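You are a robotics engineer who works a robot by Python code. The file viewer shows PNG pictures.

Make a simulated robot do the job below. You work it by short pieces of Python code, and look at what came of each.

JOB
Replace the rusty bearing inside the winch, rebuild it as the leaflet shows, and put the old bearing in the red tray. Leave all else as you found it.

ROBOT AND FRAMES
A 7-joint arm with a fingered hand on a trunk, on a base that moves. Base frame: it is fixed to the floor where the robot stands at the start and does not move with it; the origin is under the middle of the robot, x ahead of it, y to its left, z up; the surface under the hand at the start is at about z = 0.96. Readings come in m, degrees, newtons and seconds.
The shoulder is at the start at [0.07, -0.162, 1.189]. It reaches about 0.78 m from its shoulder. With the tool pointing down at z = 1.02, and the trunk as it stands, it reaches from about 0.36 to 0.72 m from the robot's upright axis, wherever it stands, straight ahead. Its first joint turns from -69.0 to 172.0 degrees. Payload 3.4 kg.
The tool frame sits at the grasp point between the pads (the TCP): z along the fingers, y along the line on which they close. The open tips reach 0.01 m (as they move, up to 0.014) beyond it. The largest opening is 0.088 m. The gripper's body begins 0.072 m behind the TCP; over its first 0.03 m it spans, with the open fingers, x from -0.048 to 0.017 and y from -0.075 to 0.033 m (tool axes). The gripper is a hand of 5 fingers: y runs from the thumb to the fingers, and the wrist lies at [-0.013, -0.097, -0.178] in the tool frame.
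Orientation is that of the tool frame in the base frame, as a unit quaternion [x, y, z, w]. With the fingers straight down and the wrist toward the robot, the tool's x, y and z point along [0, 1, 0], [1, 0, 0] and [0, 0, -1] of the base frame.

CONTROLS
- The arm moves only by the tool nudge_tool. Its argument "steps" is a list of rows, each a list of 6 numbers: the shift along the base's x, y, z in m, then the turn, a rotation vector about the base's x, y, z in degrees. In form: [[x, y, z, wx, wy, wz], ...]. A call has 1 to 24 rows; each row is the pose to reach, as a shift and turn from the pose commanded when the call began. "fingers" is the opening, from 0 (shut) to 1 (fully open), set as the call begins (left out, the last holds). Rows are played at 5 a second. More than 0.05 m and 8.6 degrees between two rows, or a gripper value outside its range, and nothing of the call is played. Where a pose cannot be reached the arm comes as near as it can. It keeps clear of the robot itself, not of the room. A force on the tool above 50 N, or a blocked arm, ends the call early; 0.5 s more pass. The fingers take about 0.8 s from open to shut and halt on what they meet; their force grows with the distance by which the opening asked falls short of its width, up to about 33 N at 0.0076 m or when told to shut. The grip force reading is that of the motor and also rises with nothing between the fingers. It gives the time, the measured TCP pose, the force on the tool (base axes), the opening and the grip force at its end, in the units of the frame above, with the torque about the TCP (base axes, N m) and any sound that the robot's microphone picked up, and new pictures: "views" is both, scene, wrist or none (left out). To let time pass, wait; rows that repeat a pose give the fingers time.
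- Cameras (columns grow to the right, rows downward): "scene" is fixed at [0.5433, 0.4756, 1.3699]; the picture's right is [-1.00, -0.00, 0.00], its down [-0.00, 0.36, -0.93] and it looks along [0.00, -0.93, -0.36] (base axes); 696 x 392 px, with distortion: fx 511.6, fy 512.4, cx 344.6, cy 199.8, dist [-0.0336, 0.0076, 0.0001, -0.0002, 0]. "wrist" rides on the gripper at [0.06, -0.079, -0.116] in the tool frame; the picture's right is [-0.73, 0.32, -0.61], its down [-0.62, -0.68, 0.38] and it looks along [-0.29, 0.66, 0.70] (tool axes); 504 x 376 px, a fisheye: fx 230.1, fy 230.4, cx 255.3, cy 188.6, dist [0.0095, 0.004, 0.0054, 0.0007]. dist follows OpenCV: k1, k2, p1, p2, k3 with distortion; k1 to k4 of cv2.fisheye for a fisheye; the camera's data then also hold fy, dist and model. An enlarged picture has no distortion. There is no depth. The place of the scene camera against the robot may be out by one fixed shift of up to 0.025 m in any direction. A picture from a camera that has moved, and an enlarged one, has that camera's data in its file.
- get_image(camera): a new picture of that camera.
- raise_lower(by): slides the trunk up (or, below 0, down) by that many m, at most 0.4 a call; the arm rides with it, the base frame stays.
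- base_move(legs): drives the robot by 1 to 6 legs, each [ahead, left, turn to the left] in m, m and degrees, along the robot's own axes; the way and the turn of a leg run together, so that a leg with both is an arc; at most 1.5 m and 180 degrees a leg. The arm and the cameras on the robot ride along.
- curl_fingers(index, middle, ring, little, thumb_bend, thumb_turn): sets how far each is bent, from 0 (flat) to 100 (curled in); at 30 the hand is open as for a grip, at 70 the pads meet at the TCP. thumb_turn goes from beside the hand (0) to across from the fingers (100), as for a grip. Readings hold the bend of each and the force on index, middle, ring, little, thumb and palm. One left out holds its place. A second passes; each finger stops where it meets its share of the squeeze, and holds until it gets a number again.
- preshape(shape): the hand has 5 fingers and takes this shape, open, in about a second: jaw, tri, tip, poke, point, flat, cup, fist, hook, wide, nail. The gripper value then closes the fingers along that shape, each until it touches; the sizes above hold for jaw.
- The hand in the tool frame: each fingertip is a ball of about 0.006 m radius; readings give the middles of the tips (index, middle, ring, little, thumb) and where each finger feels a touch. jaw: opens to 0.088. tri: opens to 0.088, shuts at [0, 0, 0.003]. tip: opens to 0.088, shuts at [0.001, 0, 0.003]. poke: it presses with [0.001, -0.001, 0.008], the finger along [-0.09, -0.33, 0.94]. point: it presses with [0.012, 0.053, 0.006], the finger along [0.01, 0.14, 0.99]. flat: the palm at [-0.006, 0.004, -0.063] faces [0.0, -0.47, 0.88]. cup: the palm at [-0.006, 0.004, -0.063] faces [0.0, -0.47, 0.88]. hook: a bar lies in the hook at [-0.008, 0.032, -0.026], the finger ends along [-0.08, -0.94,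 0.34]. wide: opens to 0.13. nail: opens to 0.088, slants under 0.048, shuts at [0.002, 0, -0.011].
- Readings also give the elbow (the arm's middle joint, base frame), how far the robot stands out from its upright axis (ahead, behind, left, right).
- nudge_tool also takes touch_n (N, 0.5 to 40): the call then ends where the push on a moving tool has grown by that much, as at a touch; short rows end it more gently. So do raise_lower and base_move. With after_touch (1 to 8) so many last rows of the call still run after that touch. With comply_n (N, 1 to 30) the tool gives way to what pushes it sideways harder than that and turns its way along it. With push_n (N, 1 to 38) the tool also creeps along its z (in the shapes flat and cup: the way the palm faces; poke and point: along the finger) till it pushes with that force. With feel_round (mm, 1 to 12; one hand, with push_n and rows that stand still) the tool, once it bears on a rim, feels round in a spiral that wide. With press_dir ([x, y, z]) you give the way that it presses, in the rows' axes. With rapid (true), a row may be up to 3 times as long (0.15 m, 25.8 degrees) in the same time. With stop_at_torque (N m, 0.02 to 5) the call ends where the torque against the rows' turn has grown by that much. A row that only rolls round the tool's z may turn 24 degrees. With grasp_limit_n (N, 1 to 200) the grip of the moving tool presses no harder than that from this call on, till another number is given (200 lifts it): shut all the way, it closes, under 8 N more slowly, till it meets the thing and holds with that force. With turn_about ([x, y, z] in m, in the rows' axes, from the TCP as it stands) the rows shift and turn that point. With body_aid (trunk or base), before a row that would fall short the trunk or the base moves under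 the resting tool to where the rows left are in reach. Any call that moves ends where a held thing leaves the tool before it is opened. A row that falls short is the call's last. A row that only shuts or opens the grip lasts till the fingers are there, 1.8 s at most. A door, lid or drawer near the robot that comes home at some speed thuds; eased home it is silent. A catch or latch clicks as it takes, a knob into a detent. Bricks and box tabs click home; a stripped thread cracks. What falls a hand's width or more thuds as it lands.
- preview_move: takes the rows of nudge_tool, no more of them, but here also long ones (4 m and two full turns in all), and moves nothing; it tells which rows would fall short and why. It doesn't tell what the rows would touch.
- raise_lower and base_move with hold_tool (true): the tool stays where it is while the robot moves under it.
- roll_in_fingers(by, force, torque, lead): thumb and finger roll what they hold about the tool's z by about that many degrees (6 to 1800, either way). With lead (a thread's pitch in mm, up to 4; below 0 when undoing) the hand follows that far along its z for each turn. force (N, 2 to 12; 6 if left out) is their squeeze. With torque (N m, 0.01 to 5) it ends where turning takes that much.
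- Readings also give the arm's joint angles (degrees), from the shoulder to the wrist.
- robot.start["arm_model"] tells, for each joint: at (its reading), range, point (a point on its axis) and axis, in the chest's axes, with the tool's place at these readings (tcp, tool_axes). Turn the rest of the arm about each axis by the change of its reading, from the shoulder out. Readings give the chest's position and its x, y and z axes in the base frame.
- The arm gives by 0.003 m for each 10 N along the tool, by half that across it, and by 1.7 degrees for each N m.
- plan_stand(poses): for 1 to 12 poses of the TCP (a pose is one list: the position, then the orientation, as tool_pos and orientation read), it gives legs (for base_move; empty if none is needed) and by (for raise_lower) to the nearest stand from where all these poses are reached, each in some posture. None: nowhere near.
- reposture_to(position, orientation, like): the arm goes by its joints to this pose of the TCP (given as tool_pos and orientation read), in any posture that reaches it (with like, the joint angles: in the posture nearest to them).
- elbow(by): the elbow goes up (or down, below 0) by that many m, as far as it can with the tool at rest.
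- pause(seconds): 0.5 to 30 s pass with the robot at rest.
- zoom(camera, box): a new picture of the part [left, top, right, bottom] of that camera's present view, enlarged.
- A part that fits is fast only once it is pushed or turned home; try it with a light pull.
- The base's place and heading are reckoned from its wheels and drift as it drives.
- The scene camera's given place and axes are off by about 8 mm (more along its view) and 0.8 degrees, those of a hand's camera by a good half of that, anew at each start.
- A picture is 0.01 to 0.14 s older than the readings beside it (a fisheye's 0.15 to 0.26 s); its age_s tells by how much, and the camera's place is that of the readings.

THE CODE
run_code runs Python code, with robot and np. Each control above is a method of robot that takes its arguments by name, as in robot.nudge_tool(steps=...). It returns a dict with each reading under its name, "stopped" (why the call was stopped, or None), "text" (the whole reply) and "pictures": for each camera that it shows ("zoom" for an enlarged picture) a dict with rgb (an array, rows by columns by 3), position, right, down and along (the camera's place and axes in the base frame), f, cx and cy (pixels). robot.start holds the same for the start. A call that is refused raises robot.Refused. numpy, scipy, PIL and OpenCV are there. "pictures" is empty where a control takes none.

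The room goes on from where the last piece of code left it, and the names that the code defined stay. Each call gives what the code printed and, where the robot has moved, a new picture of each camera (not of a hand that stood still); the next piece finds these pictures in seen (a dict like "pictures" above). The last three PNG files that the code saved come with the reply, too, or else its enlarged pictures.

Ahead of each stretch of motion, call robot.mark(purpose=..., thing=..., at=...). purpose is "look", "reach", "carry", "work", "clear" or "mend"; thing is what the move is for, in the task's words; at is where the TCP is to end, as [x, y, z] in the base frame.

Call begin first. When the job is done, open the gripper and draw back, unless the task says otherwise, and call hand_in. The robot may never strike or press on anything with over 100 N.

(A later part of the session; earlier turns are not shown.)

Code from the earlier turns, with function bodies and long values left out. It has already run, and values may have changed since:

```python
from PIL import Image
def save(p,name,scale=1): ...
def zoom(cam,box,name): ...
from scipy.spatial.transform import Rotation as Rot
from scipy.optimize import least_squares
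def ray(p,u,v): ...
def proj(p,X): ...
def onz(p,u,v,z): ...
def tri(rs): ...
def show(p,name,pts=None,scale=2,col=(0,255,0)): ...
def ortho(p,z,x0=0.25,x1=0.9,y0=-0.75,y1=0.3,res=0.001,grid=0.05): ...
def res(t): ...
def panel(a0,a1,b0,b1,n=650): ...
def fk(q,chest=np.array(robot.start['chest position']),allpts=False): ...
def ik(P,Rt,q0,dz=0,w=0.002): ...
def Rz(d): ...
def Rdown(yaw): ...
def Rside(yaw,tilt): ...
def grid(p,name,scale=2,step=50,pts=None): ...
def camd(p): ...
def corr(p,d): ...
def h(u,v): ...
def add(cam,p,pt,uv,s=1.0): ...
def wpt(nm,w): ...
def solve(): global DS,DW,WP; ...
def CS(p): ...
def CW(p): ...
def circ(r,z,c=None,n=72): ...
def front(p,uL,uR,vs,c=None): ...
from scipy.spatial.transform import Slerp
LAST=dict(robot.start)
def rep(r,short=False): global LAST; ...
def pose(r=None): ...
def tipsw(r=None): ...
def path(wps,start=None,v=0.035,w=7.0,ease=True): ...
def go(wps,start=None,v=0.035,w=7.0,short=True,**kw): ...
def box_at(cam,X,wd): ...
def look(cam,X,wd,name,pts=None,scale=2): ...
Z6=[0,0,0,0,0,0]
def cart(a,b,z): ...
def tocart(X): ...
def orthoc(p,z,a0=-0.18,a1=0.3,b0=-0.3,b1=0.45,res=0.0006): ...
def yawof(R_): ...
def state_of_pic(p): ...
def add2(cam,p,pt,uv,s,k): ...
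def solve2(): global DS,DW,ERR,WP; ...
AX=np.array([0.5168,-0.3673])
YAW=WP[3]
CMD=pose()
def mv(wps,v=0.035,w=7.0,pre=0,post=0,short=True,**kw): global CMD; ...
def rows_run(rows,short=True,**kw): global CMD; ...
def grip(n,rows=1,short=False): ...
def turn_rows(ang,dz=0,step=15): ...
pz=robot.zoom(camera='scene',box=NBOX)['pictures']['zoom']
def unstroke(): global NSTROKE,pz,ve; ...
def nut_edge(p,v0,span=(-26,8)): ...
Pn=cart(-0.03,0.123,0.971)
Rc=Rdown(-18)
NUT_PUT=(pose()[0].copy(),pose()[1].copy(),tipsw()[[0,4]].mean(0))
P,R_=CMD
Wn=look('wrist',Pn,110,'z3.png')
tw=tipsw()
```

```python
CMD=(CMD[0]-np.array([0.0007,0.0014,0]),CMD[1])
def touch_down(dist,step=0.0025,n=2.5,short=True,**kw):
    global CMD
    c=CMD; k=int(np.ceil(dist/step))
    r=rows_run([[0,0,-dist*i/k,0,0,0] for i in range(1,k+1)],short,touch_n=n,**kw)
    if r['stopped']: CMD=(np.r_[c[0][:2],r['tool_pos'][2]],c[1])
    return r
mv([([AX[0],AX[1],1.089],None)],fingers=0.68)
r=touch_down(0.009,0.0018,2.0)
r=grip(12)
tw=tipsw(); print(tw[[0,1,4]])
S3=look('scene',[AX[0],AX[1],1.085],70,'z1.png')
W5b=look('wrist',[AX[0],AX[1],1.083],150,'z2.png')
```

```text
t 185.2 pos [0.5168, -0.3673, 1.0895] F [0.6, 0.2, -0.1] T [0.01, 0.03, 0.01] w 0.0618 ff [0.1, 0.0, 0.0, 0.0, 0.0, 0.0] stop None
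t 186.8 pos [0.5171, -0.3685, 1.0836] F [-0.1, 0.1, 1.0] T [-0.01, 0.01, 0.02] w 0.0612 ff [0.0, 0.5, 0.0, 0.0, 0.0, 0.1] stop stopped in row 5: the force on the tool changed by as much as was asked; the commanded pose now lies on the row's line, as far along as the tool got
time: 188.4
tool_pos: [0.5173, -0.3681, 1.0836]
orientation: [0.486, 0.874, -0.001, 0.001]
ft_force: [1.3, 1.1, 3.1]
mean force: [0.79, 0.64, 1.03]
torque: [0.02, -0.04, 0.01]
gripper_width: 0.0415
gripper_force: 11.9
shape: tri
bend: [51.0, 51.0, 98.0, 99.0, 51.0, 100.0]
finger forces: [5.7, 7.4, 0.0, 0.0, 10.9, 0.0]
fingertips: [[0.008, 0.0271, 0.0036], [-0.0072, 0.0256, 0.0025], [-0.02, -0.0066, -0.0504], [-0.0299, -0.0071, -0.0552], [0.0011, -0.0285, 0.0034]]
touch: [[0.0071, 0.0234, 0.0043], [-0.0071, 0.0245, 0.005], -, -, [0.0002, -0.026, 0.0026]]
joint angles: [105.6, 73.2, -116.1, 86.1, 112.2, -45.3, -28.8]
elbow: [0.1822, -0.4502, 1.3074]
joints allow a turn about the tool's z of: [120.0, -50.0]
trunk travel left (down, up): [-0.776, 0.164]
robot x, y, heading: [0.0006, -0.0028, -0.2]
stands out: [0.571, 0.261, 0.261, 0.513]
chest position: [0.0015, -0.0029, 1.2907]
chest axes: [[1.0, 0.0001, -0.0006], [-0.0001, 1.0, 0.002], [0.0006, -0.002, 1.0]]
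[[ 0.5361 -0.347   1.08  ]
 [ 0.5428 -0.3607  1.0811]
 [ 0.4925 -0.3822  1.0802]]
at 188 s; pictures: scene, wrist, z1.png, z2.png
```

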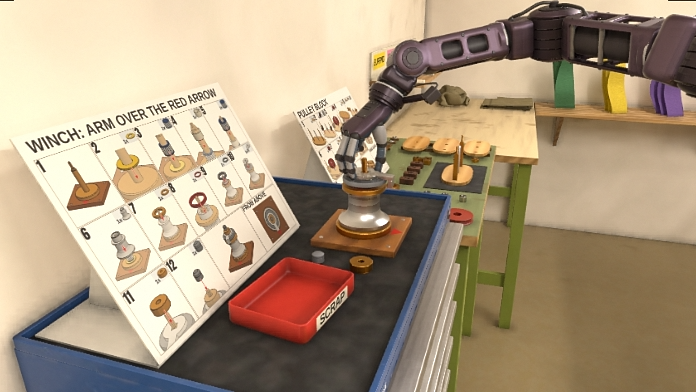

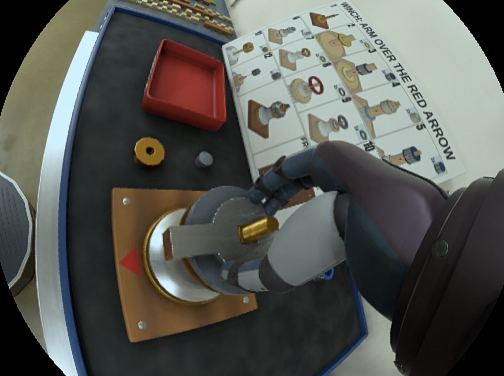

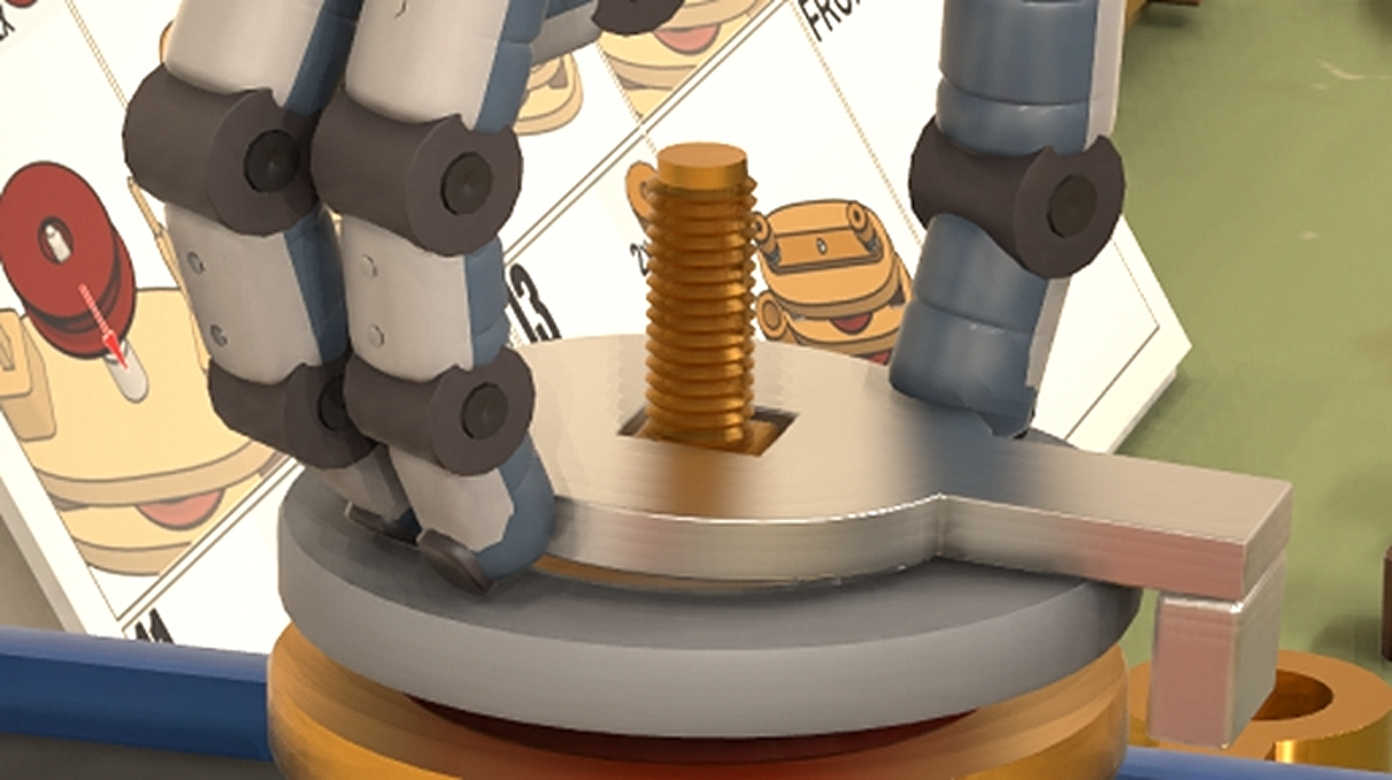

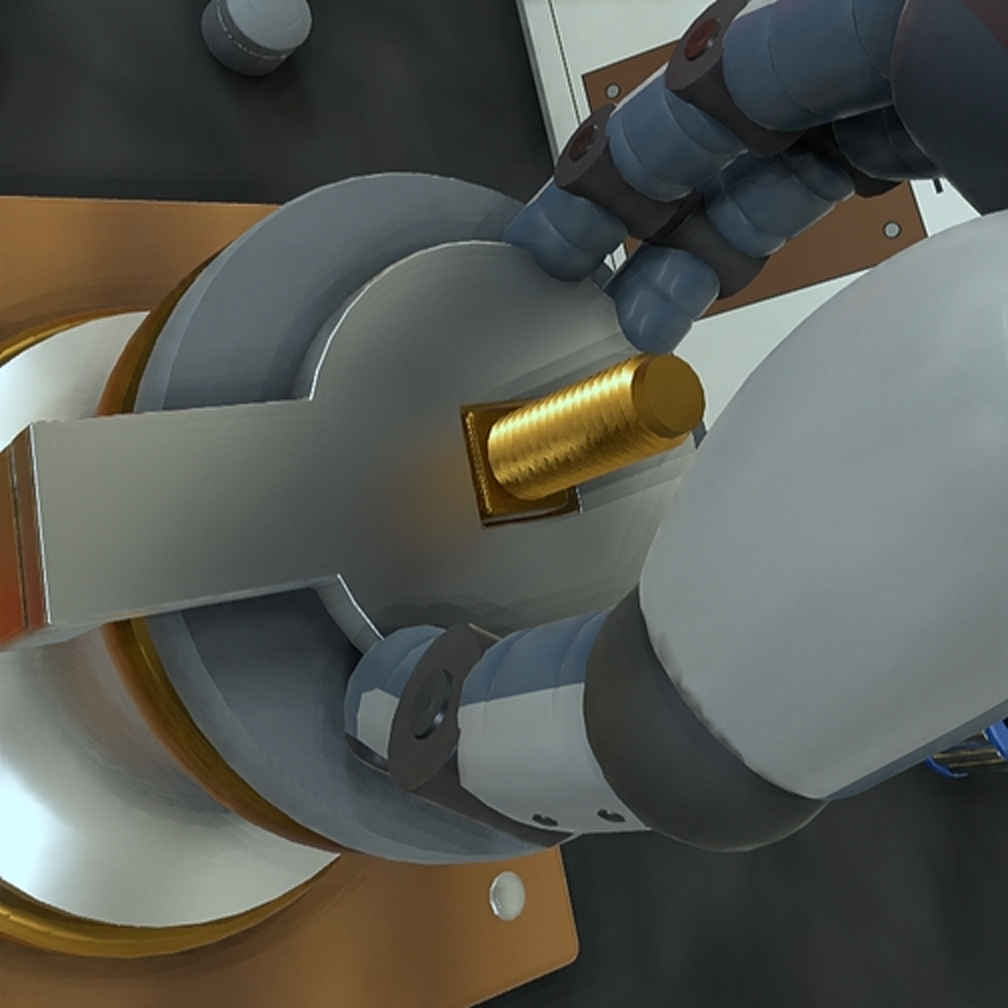

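```python
ARM_SEAT=(CMD[0].copy(),CMD[1].copy())
robot.mark(purpose='carry',thing='feeder arm of the winch',at=[AX[0],AX[1],1.125])
r=rows_run([[0,0,z,0,0,0] for z in (.002,.005,.009,.014,.019,.024,.029,.034,.039,.042)],False,touch_n=6)
S3=look('scene',[AX[0],AX[1],1.10],100,'z1.png')
W5b=look('wrist',[AX[0],AX[1],1.11],170,'z2.png')
```

```text
time: 190.9
tool_pos: [0.5174, -0.368, 1.1262]
orientation: [0.486, 0.874, -0.001, 0.0]
ft_force: [-0.1, 0.0, -1.3]
torque: [-0.01, -0.03, -0.01]
gripper_width: 0.0367
gripper_force: 12.0
shape: tri
bend: [53.0, 54.0, 100.0, 100.0, 54.0, 100.0]
finger forces: [3.6, 3.7, 0.1, 0.0, 7.2, 0.1]
fingertips: [[0.0072, 0.0249, 0.0033], [-0.0069, 0.0242, 0.003], [-0.021, -0.0039, -0.0552], [-0.0296, -0.0047, -0.0588], [0.0006, -0.0259, 0.0036]]
touch: [[0.0061, 0.0218, 0.0031], [-0.0072, 0.0207, 0.0025], -, -, [-0.0048, -0.0281, 0.0083]]
joint angles: [109.9, 73.5, -113.2, 86.4, 110.8, -52.2, -26.0]
elbow: [0.1802, -0.45, 1.3175]
joints allow a turn about the tool's z of: [110.0, -40.0]
trunk travel left (down, up): [-0.776, 0.164]
robot x, y, heading: [0.0006, -0.0028, -0.2]
stands out: [0.57, 0.261, 0.261, 0.514]
chest position: [0.0005, -0.004, 1.2901]
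chest axes: [[1.0, -0.0001, -0.0007], [0.0001, 1.0, 0.0025], [0.0007, -0.0025, 1.0]]
at 191 s; pictures: scene, wrist, z1.png, z2.png
```

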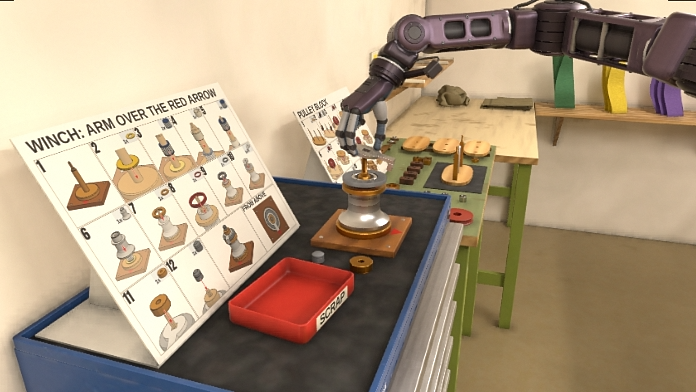

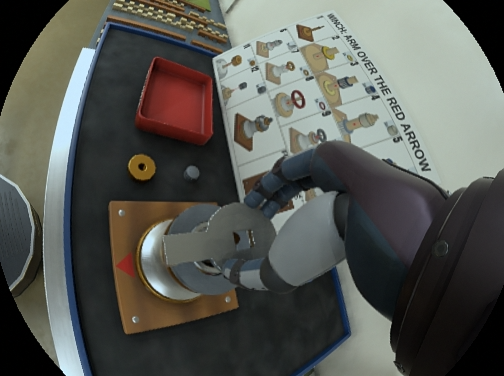

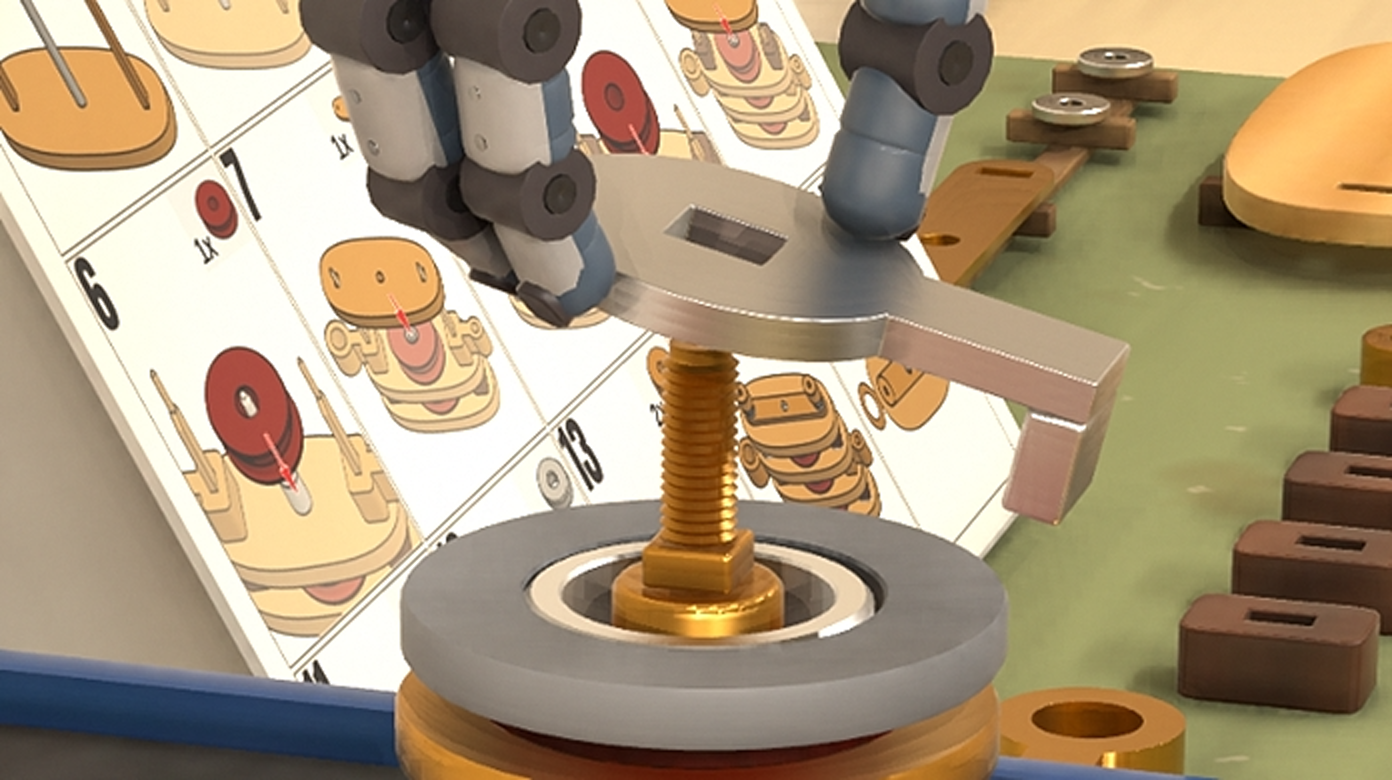

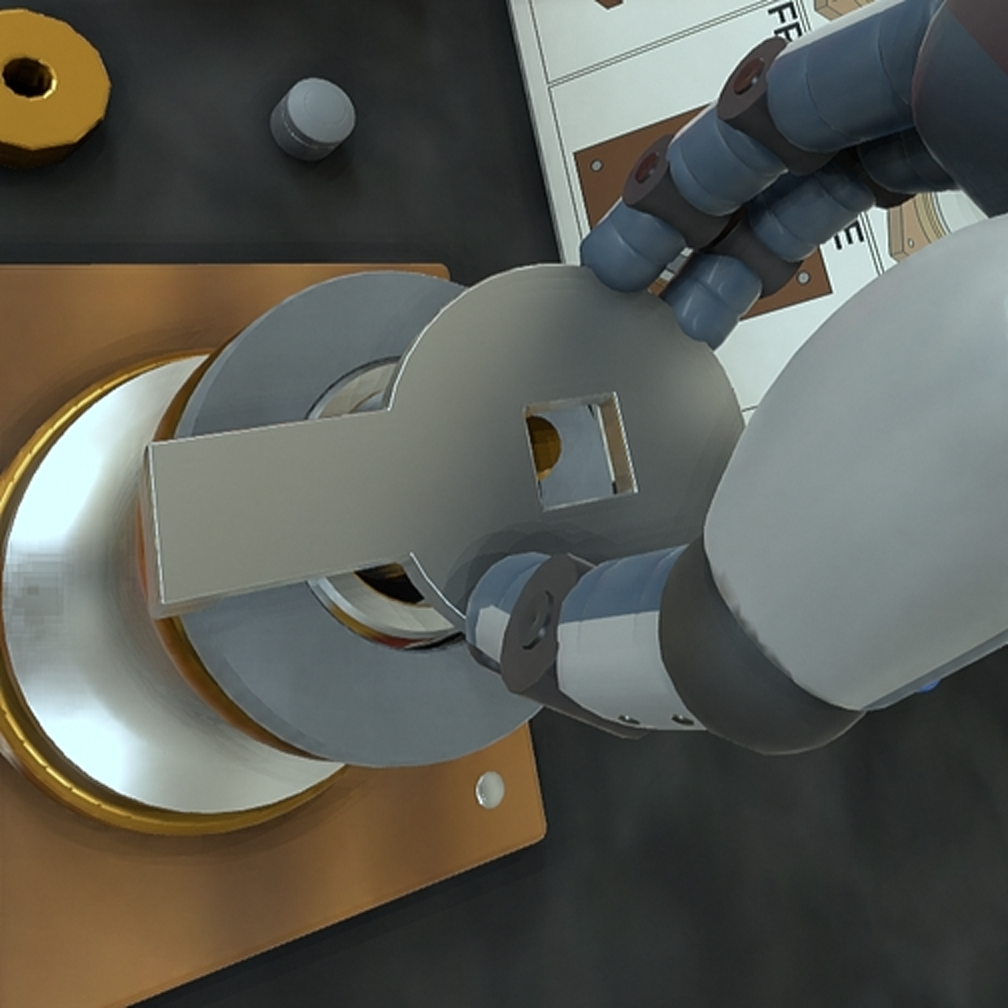

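```python
b1=box_at('scene',[AX[0],AX[1],1.115],70)
p1=robot.zoom(camera='scene',box=b1)['pictures']['zoom']
r=rep(robot.pause(seconds=2.5))
p2=robot.zoom(camera='scene',box=b1)['pictures']['zoom']
Image.fromarray(np.vstack([p1['rgb'],p2['rgb'],np.clip(np.abs(p1['rgb'].astype(int)-p2['rgb'].astype(int))*4,0,255)]).astype(np.uint8)).save('z1.png')
```

```text
time: 193.4
tool_pos: [0.5175, -0.368, 1.1262]
orientation: [0.486, 0.874, -0.001, 0.0]
ft_force: [-0.8, 0.1, -1.8]
mean force: [0.2, -0.06, -1.13]
torque: [0.01, 0.0, 0.03]
gripper_width: 0.0341
gripper_force: 11.9
shape: tri
bend: [53.0, 54.0, 100.0, 100.0, 54.0, 100.0]
finger forces: [5.2, 5.9, 0.1, 0.0, 11.5, 0.0]
fingertips: [[0.0077, 0.0242, 0.0039], [-0.008, 0.023, 0.0026], [-0.021, -0.0039, -0.0552], [-0.0296, -0.0047, -0.0588], [0.0006, -0.0259, 0.0036]]
touch: [[0.0059, 0.0213, 0.004], [-0.0084, 0.0214, 0.0039], -, -, [-0.0024, -0.0296, 0.0087]]
joint angles: [109.9, 73.5, -113.2, 86.4, 110.8, -52.2, -26.0]
elbow: [0.1796, -0.4489, 1.3159]
trunk travel left (down, up): [-0.776, 0.164]
robot x, y, heading: [0.0006, -0.0028, -0.2]
stands out: [0.57, 0.261, 0.261, 0.514]
chest position: [0.0005, -0.004, 1.2901]
chest axes: [[1.0, 0.0, -0.0007], [0.0, 1.0, 0.0026], [0.0007, -0.0026, 1.0]]
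at 193 s; pictures: scene, wrist, z1.png
```

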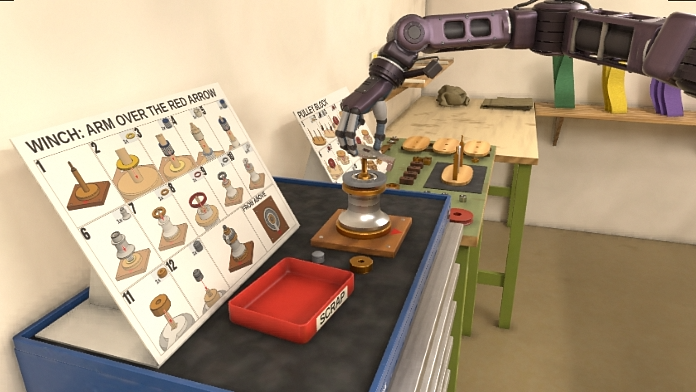

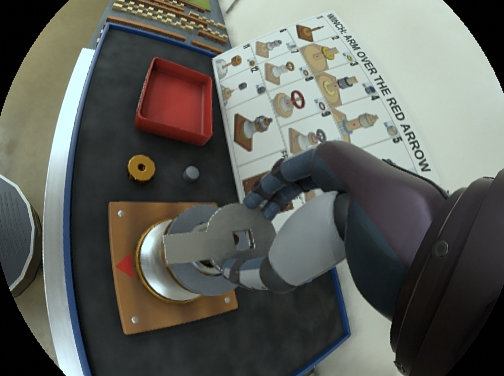

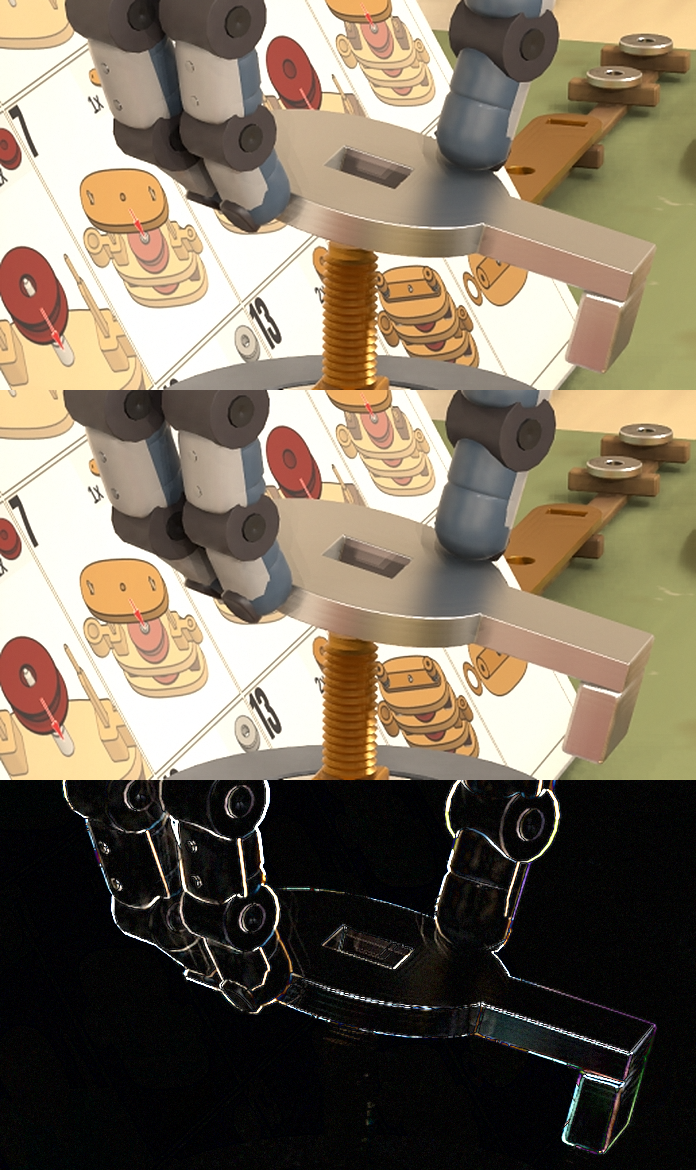

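```python
ARMPTS={'oL':(0.051,-0.0087,0),'oR':(0.051,0.0087,0),'nL':(0.0238,-0.0087,0),'nR':(0.0238,0.0087,0),
        'h1':(0.0064,-0.0064,0),'h2':(-0.0064,-0.0064,0),'h3':(-0.0064,0.0064,0),'h4':(0.0064,0.0064,0)}
def fit_rigid(obs,model,P0,R0_):
    def r(x):
        R_=Rot.from_rotvec(x[3:]).as_matrix()@R0_
        return np.concatenate([(proj(p,x[:3]+R_@np.array(model[n]))[0]-h(*uv))*wt for p,n,uv,wt in obs])
    s=least_squares(r,np.r_[P0,0,0,0],x_scale=[1e-3]*3+[1e-2]*3)
    R_=Rot.from_rotvec(s.x[3:]).as_matrix()@R0_
    print('res',s.fun.round(1)); return s.x[:3],R_
ww=CW(W5b); ss=CS(S3)
obs=[(ww,'oL',(149,445),1),(ww,'oR',(160,598),1),(ww,'nL',(388,409),1),(ww,'nR',(411,553),1),(ww,'h1',(526,405),1),(ww,'h2',(615,392),1),(ww,'h3',(638,490),1),(ww,'h4',(543,510),1),
     (ss,'oL',(1098,387),.7),(ss,'oR',(1130,345),.7),(ss,'nL',(886,315),.7),(ss,'h1',(764,265),.7),(ss,'h2',(663,231),.7),(ss,'h3',(695,206),.7),(ss,'h4',(789,238),.7)]
Pa,Ra=fit_rigid(obs,ARMPTS,[AX[0],AX[1],1.12],Rz(162))
print(Pa,Ra,np.degrees(np.arccos(Ra[2,2])),np.degrees(np.arctan2(Ra[1,0],Ra[0,0])))
print('CMD',CMD[0])
Pnut=onz(CW(Wn),*h(600,440),0.9737); print(Pnut,tocart(Pnut),NUT_PUT[2])
Sn=look('scene',Pnut,70,'z1.png',circ(.0187,.9737,Pnut))
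```

```text
res [-1.7 -0.8 -1.   2.2 -2.   0.5 -2.6  0.2 -3.2  1.8 -3.1  1.7 -4.1  0.2 -2.2 -1.1 -4.5 -1.6 -3.9 -1.4 -2.9 -2.  -4.4 -2.6 -2.5 -2.5 -3.2 -3.5 -3.
 -3.1]
[ 0.5144 -0.3703  1.1206] [[-0.9171 -0.3212 -0.236 ]
 [ 0.306  -0.9468  0.0995]
 [-0.2554  0.0191  0.9666]] 14.839614894160135 161.54750939356745
CMD [ 0.5168 -0.3673  1.1256]
[ 0.5265 -0.2441  0.9737] [-0.0293  0.12    0.9737] [ 0.5253 -0.2397  0.9673]
at 193 s; pictures: z1.png
```

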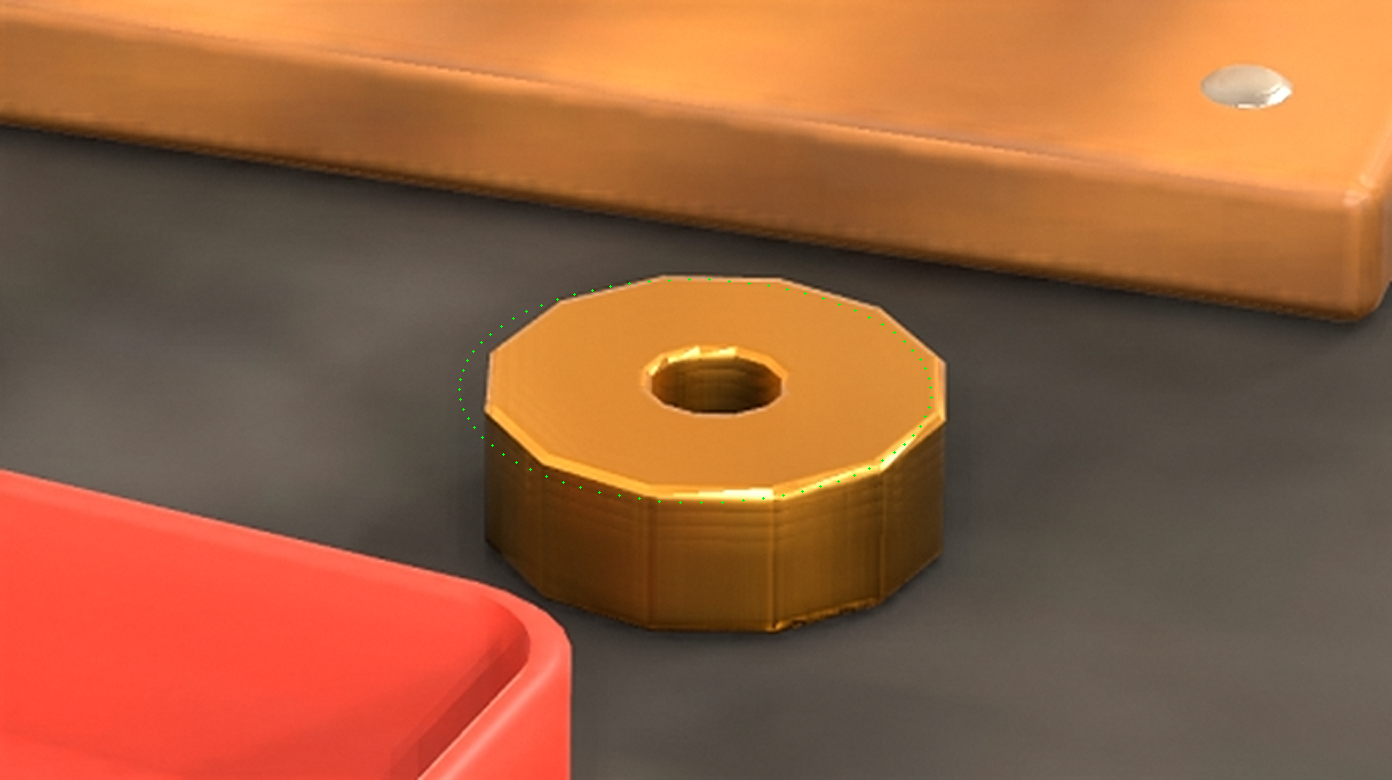

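```python
Pnut=np.array([0.5253,-0.2433,0.9737])
Rt=Rz(112); Pt=Pnut+[0,0,0.0055]-0.003*Rt[:,0]
dR=Rt@Ra.T
Ph=Pt+dR@(CMD[0]-Pa); Rh=dR@CMD[1]
print(Ph,Rh,yawof(Rh))
robot.mark(purpose='carry',thing='feeder arm of the winch',at=[float(x) for x in Ph])
def Rmix(A,B,t): return Slerp([0,1],Rot.from_matrix(np.array([A,B])))(t).as_matrix()
Rs=CMD[1]
wps=[(cart(-0.004,0.02,1.132),Rmix(Rs,Rh,0.12),0.015),(cart(-0.018,0.08,1.128),Rmix(Rs,Rh,0.55)),(Ph+[0,0,0.11],Rmix(Rs,Rh,0.9)),(Ph+[0,0,0.07],Rh),(Ph+[0,0,0.009],Rh,0.02)]
print(robot.preview_move(steps=path(wps,CMD,0.022,6))['text'])
mv(wps,v=0.022,w=6,short=False)
Sx=look('scene',Pnut+[0,0,.01],100,'z1.png')
Wx=look('wrist',Pnut,170,'z2.png')
```

```text
[ 0.5307 -0.2472  0.9838] [[ 0.3074  0.9484 -0.078 ]
 [ 0.9283 -0.2808  0.244 ]
 [ 0.2095 -0.1474 -0.9666]] -16.491336890398703
every row is in reach
fingertips at the last pose, as now bent (base frame): [[0.555, -0.247, 0.986], [0.549, -0.261, 0.984], [0.524, -0.279, 1.042], [0.521, -0.288, 1.044], [0.505, -0.24, 0.993]]
time: 196.7
tool_pos: [0.53, -0.2486, 0.9916]
orientation: [0.8, 0.586, 0.04, -0.124]
ft_force: [0.3, 0.6, -1.8]
torque: [-0.03, -0.04, 0.0]
gripper_width: 0.0334
gripper_force: 12.0
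shape: tri
bend: [54.0, 54.0, 100.0, 100.0, 54.0, 100.0]
finger forces: [6.2, 5.4, 0.0, 0.0, 11.3, 0.0]
fingertips: [[0.0082, 0.0246, 0.004], [-0.0067, 0.0233, 0.0038], [-0.021, -0.0039, -0.0552], [-0.0296, -0.0047, -0.0588], [0.0013, -0.0265, 0.0035]]
touch: [[0.007, 0.0214, 0.0044], [-0.007, 0.0204, 0.0043], -, -, [-0.0032, -0.0293, 0.0103]]
joint angles: [97.7, 57.1, -123.9, 100.4, 60.3, -41.8, 82.0]
elbow: [0.2565, -0.4073, 1.2977]
joints allow a turn about the tool's z of: [100.0, -20.0]
trunk travel left (down, up): [-0.776, 0.164]
robot x, y, heading: [0.0006, -0.0028, -0.2]
stands out: [0.582, 0.261, 0.261, 0.485]
chest position: [0.0013, -0.0029, 1.2879]
chest axes: [[1.0, 0.0, -0.001], [0.0, 1.0, 0.002], [0.001, -0.002, 1.0]]
at 197 s; pictures: scene, wrist, z1.png, z2.png
```

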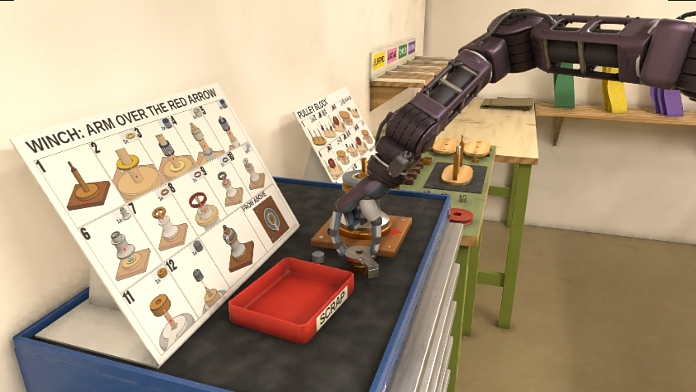

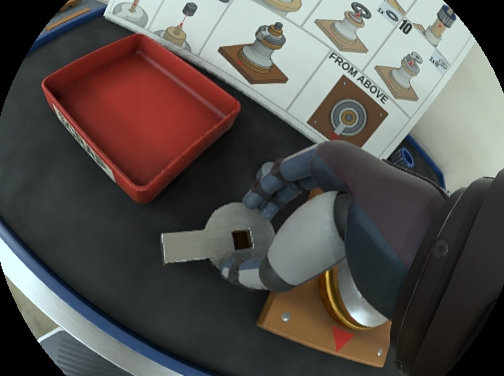

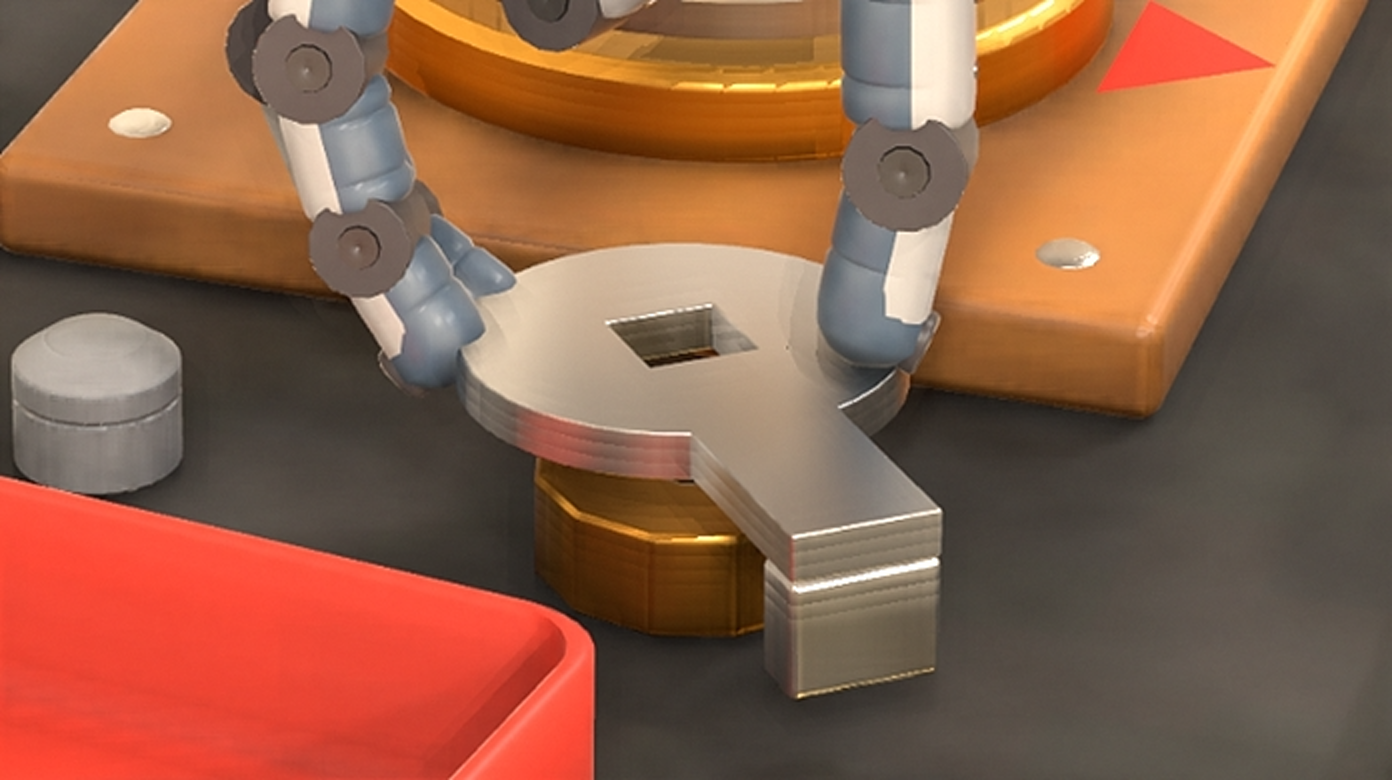

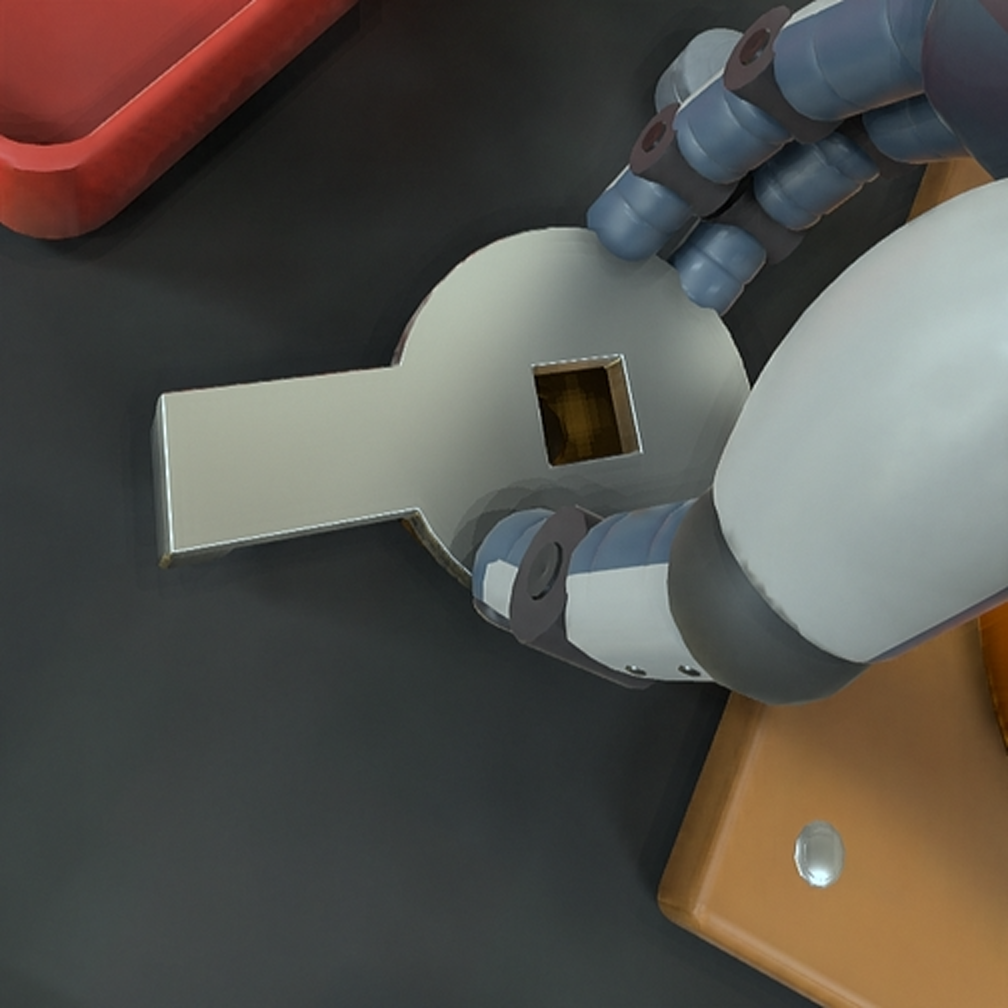

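```python
r=touch_down(0.013,0.002,2.0)
robot.mark(purpose='clear',thing='feeder arm of the winch',at=[float(x) for x in CMD[0]+[-0.01,0.005,0.05]])
P,R_=CMD
rows_run([Z6,[0,0,0.0005,0,0,0]]+path([(P+[0,0,0.025],None),(P+[-0.01,0.005,0.05],None)],CMD,v=0.02),fingers=0.72)
Sx=look('scene',Pnut+[0,0,.01],100,'z1.png')
Wx=look('wrist',Pnut,140,'z2.png')
```

```text
t 198.7 pos [0.5303, -0.2475, 0.9832] F [-0.1, -0.3, -0.5] T [-0.04, -0.01, -0.01] w 0.034 ff [6.1, 6.0, 0.1, 0.0, 11.7, 0.1] stop stopped in row 7: the force on the tool changed by as much as was asked; the commanded pose now lies on the row's line, as far along as the tool got
t 200.9 pos [0.5215, -0.2418, 1.033] F [-0.4, 0.1, -0.4] T [-0.02, -0.01, -0.01] w 0.0638 ff [0.1, 0.0, 0.1, 0.1, 0.1, 0.0] stop None
at 201 s; pictures: scene, wrist, z1.png, z2.png
```

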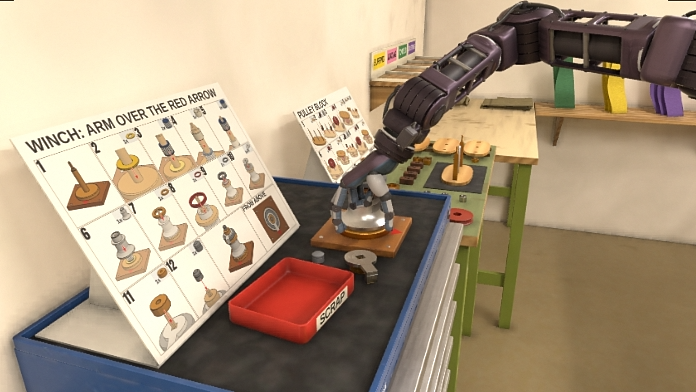

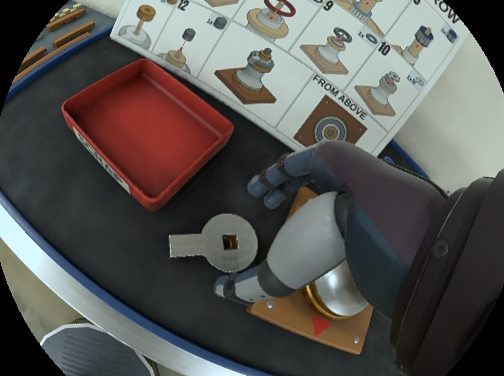

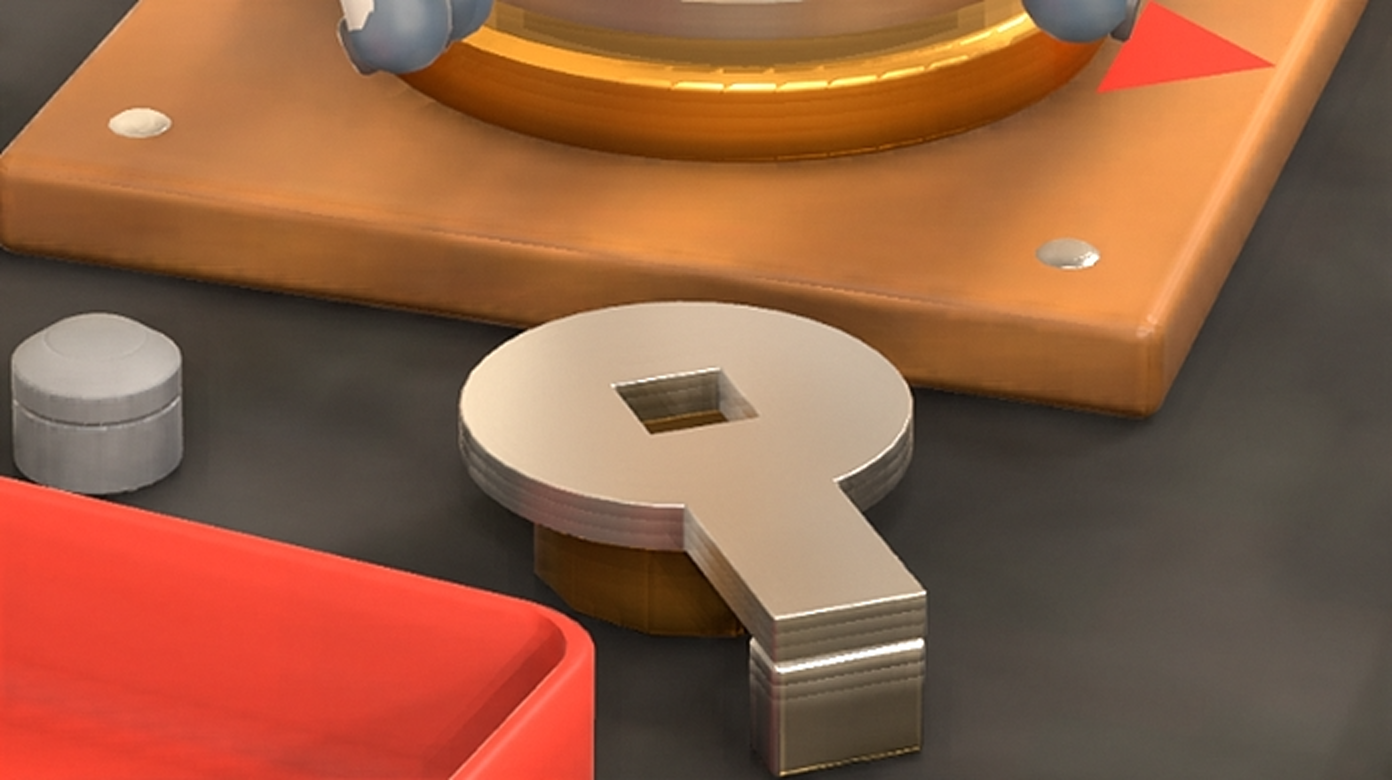

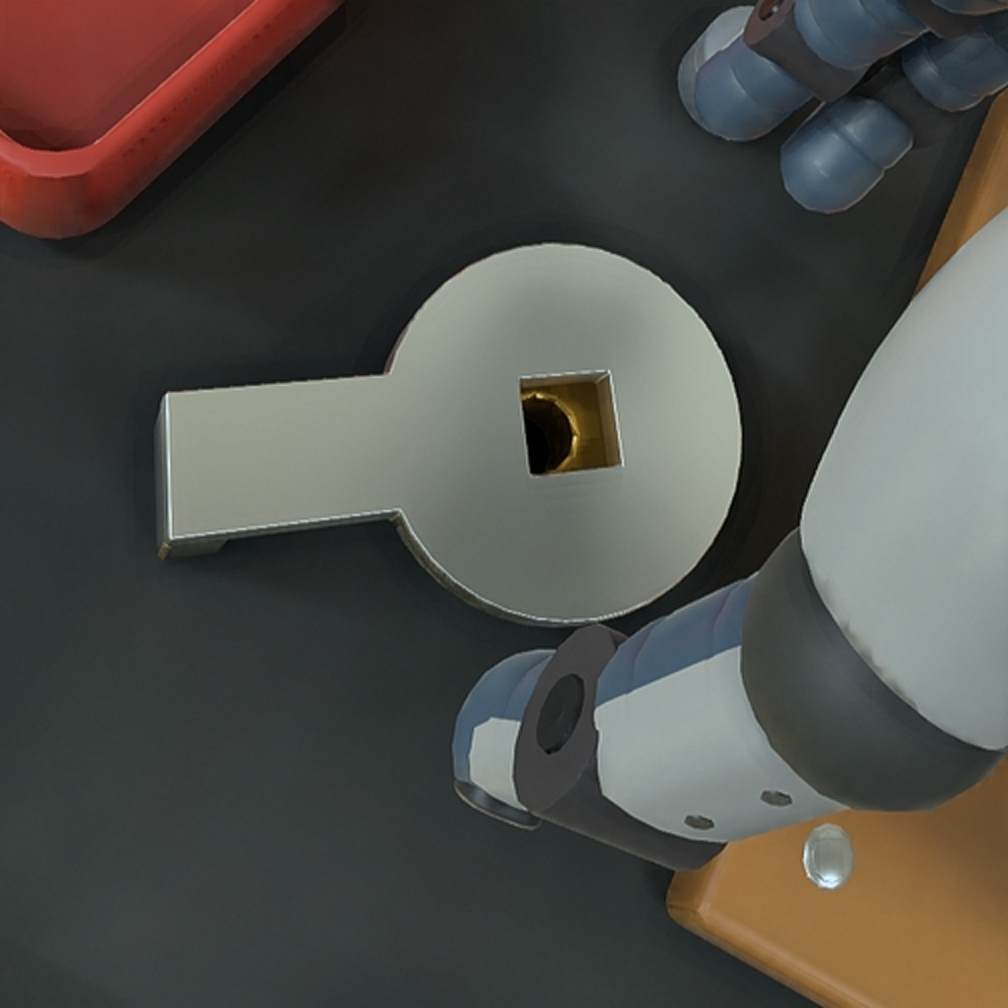

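```python
def hand_spheres(w,shape='tri'):
    S_=[]; y=w/2+0.006
    def seg(a,b,r,n=4):
        for t in np.linspace(0,1,n): S_.append((*(np.array(a)*(1-t)+np.array(b)*t),r))
    for x in (0.007,-0.007):
        seg((x,y,0.003),(x,y+0.005,-0.013),0.0075,3); seg((x,y+0.005,-0.013),(x,min(y+.004,0.5*y+0.027),-0.033),0.008,3); seg((x,min(y+.004,0.5*y+0.027),-0.033),(x*0.9-.002,0.024,-0.068),0.008,5)
    for x,z in ((-0.021,-0.036),(-0.033,-0.043)):
        seg((x,0.026,z),(x,0.002,z),0.008); seg((x,0.026,z),(x-.003,0.02,-0.07),0.008); seg((x,0.002,z),(x,-0.006,z-.013),0.007,2)
    seg((0,-y,0.002),(0,-y-0.005,-0.015),0.008,3); seg((0,-y-0.005,-0.015),(0,-0.5*y-0.022,-0.04),0.009); seg((0,-0.5*y-0.022,-0.04),(0,-0.025,-0.08),0.015)
    for x in (0.002,-0.015,-0.033): seg((x,0.018,-0.078),(x,-0.035,-0.1),0.015,5)
    S_+= [(-0.013,-0.054,-0.12,0.035),(-0.013,-0.075,-0.149,0.04),(-0.013,-0.097,-0.178,0.045),(0.06,-0.085,-0.122,0.022),(0.035,-0.07,-0.12,0.015)]
    return np.array(S_)
def sd_box(X,lo_,hi_):
    d=np.maximum(np.array(lo_)-X,X-np.array(hi_)); return np.linalg.norm(np.maximum(d,0),axis=1)+np.minimum(d.max(1),0)
def sd_cyl(X,c,r,z0,z1):
    d=np.stack([np.hypot(X[:,0]-c[0],X[:,1]-c[1])-r,np.maximum(z0-X[:,2],X[:,2]-z1)],1); return np.linalg.norm(np.maximum(d,0),axis=1)+np.minimum(d.max(1),0)
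def sd_drum(X,c,z0):
    return np.min([sd_cyl(X,c,r,z0+a,z0+b) for r,a,b in ((.0457,0,.008),(.039,0,.013),(.033,0,.019),(.0295,0,.026),(.0275,0,.06),(.032,.06,.065),(.0385,.0645,.085))],0)
def sd_leaf(X):
    o=np.array([0.127,0.003,0.961]); u=np.array([np.sin(np.radians(31)),0,np.cos(np.radians(31))]); n=np.array([u[2],0,-u[0]])
    L=np.stack([(X-o)@n,X[:,1]-o[1],(X-o)@u],1); return sd_box(L,[0,0,0],[0.005,0.44,0.31])
ENV={'cart':lambda X:sd_box(X,[-0.13,-0.235,0.2],[0.32,0.44,0.961]),'rimF':lambda X:sd_box(X,[-0.131,-0.235,0.9],[-0.117,0.44,0.977]),
 'rimR':lambda X:sd_box(X,[-0.131,-0.236,0.9],[0.32,-0.222,0.977]),'handles':lambda X:sd_box(X,[-0.165,-0.2,0.2],[-0.13,0.4,0.945]),
 'plate':lambda X:sd_box(X,[-.074,-.074,.96],[.074,.074,.977]),'disc':lambda X:sd_cyl(X,(0,0),.05,.97,.988),
 'spindle':lambda X:np.minimum(sd_cyl(X,(0,0),.011,.97,1.076),sd_cyl(X,(0,0),.006,.97,1.107)),'leaf':sd_leaf,
 'tray':lambda X:sd_box(X,[-.035,.178,.96],[.105,.335,.992]),'arm':lambda X:np.minimum(sd_cyl(X,(-.028,.118),.026,.96,.98),sd_cyl(X,(-.055,.153),.013,.96,.98)),'cap':lambda X:sd_cyl(X,(.04,.12),.01,.96,.978),
 'wall':lambda X:0.33-X[:,0],'drum':lambda X:sd_drum(X,(0,0),0.989),'new':lambda X:sd_cyl(X,(.216,-.056),.017,.96,.988)}
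def clear(P,R_,w,skip=(),elbow=None):
    H=hand_spheres(w); X=P+H[:,:3]@R_.T; rr=H[:,3]
    if elbow is not None:
        W_=P+R_@np.array([-0.013,-0.097,-0.178]); F=np.array([W_+(elbow-W_)*t for t in np.linspace(0,1,10)]); X=np.vstack([X,F]); rr=np.r_[rr,np.full(10,0.047)]
    X=(X-np.r_[AX,0])@Rz(YAW)
    return {k:float((f(X)-rr).min()) for k,f in ENV.items() if k not in skip}
def check(wps,w,skip=(),start=None,v=0.012,thr=0.02):
    st=start or CMD; rows=path(wps,st,v,3); m={}
    for i,q in enumerate(rows):
        c_=clear(st[0]+q[:3],Rot.from_rotvec(np.radians(q[3:])).as_matrix()@st[1],w,skip)
        for k,d in c_.items():
            if d<m.get(k,(9,))[0]: m[k]=(round(d,4),round(i/len(rows),2))
    print({k:v_ for k,v_ in m.items() if v_[0]<thr})
DSP=cart(-0.01,-0.148,0)
qn=np.array(LAST['joint angles'])
for yw in (-18,-5,10):
  Rs_=Rside(yw,24); print('yaw',yw)
  for nm,P in [('grasp',np.r_[AX,1.030]),('up',np.r_[AX,1.165]),('upR',DSP+[0,0,1.165]),('down',DSP+[0,0,1.002])]:
    for qs in (np.array([0,12,18,114,-9,-45,98.]),qn):
      q,e=ik(P,Rs_,qs,0.1); el=fk(q,np.array(robot.start['chest position'])+[0,0,.1],True)[2][3]
      c_=clear(P,Rs_,0.075,('drum',) if nm!='grasp' else (),el)
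      print(nm,q.round(0),round(e,4),el.round(2),{k:round(v,3) for k,v in c_.items() if v<0.02})
```

```text
yaw -18
grasp [ 11.  -4.  16. 109. -50. -60. 114.] 0.0001 [ 0.16 -0.15  0.99] {'drum': 0.005}
grasp [ 11.  -4.  16. 109. -50. -61. 115.] 0.0001 [ 0.16 -0.15  0.99] {'drum': 0.005}
up [ 30. -12.  23. 122. -49. -71.  84.] 0.0001 [ 0.24 -0.11  1.04] {}
up [ 75.  80. -85. 126.  15. -81. 172.] 0.3719 [ 0.15 -0.46  1.27] {}
upR [ 39.  -3.  52. 121. -23. -67.  58.] 0.0001 [ 0.28 -0.17  1.06] {}
upR [ 133.   93. -144.  121.   11.  -81.  172.] 0.0554 [ 0.09 -0.47  1.27] {}
down [  6.   7.  35. 104. -27. -47. 104.] 0.0 [ 0.13 -0.21  0.99] {'rimF': 0.018}
down [  6.   7.  35. 104. -27. -47. 104.] 0.0 [ 0.12 -0.22  0.99] {'rimF': 0.018}
yaw -5
grasp [  6.   3.  17. 114. -31. -56. 105.] 0.0001 [ 0.13 -0.19  0.98] {'drum': 0.005}
grasp [  5.   4.  16. 114. -31. -56. 105.] 0.0001 [ 0.13 -0.19  0.99] {'drum': 0.005}
up [ 28.  -8.  28. 127. -28. -73.  71.] 0.0002 [ 0.24 -0.13  1.03] {}
up [ 76.  80. -88. 127.  11. -81. 172.] 0.1604 [ 0.15 -0.46  1.27] {}
upR [  0.  41.  30. 121.   5. -74. 109.] 0.0002 [ 0.1  -0.38  1.07] {}
upR [ 84.  97. -99. 121.   9. -66. 171.] 0.0002 [ 0.06 -0.47  1.29] {}
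down [ -0.  14.  36. 104.  -5. -42.  92.] 0.0 [ 0.09 -0.25  0.99] {'rimF': 0.019}
down [ -0.  14.  36. 104.  -5. -42.  93.] 0.0 [ 0.09 -0.25  0.99] {'rimF': 0.019}
yaw 10
grasp [  0.  14.  18. 114.  -7. -50.  95.] 0.0 [ 0.1  -0.24  0.99] {'drum': 0.005}
grasp [  0.  14.  18. 114.  -7. -50.  96.] 0.0 [ 0.1  -0.25  0.99] {'drum': 0.005}
up [ 14.  25.  17. 128.   1. -79.  94.] 0.0003 [ 0.16 -0.3   1.03] {}
up [ 11.  34.  12. 128.   2. -79. 106.] 0.0003 [ 0.15 -0.34  1.05] {}
upR [-14.  50.  38. 116.  26. -57. 104.] 0.0001 [ 0.05 -0.41  1.1 ] {}
upR [ 105.  105. -115.  116.   12.  -42.  155.] 0.0002 [ 0.02 -0.47  1.26] {}
down [ -7.  24.  36.  99.  24. -36.  76.] 0.0 [ 0.06 -0.3   1.01] {'rimF': 0.019, 'rimR': 0.017}
down [ 113.   94. -147.  102.    1.  -34.  172.] 0.2813 [ 0.08 -0.47  1.27] {'rimF': 0.019, 'rimR': 0.017}
at 201 s; pictures: none, as the robot has not moved
```

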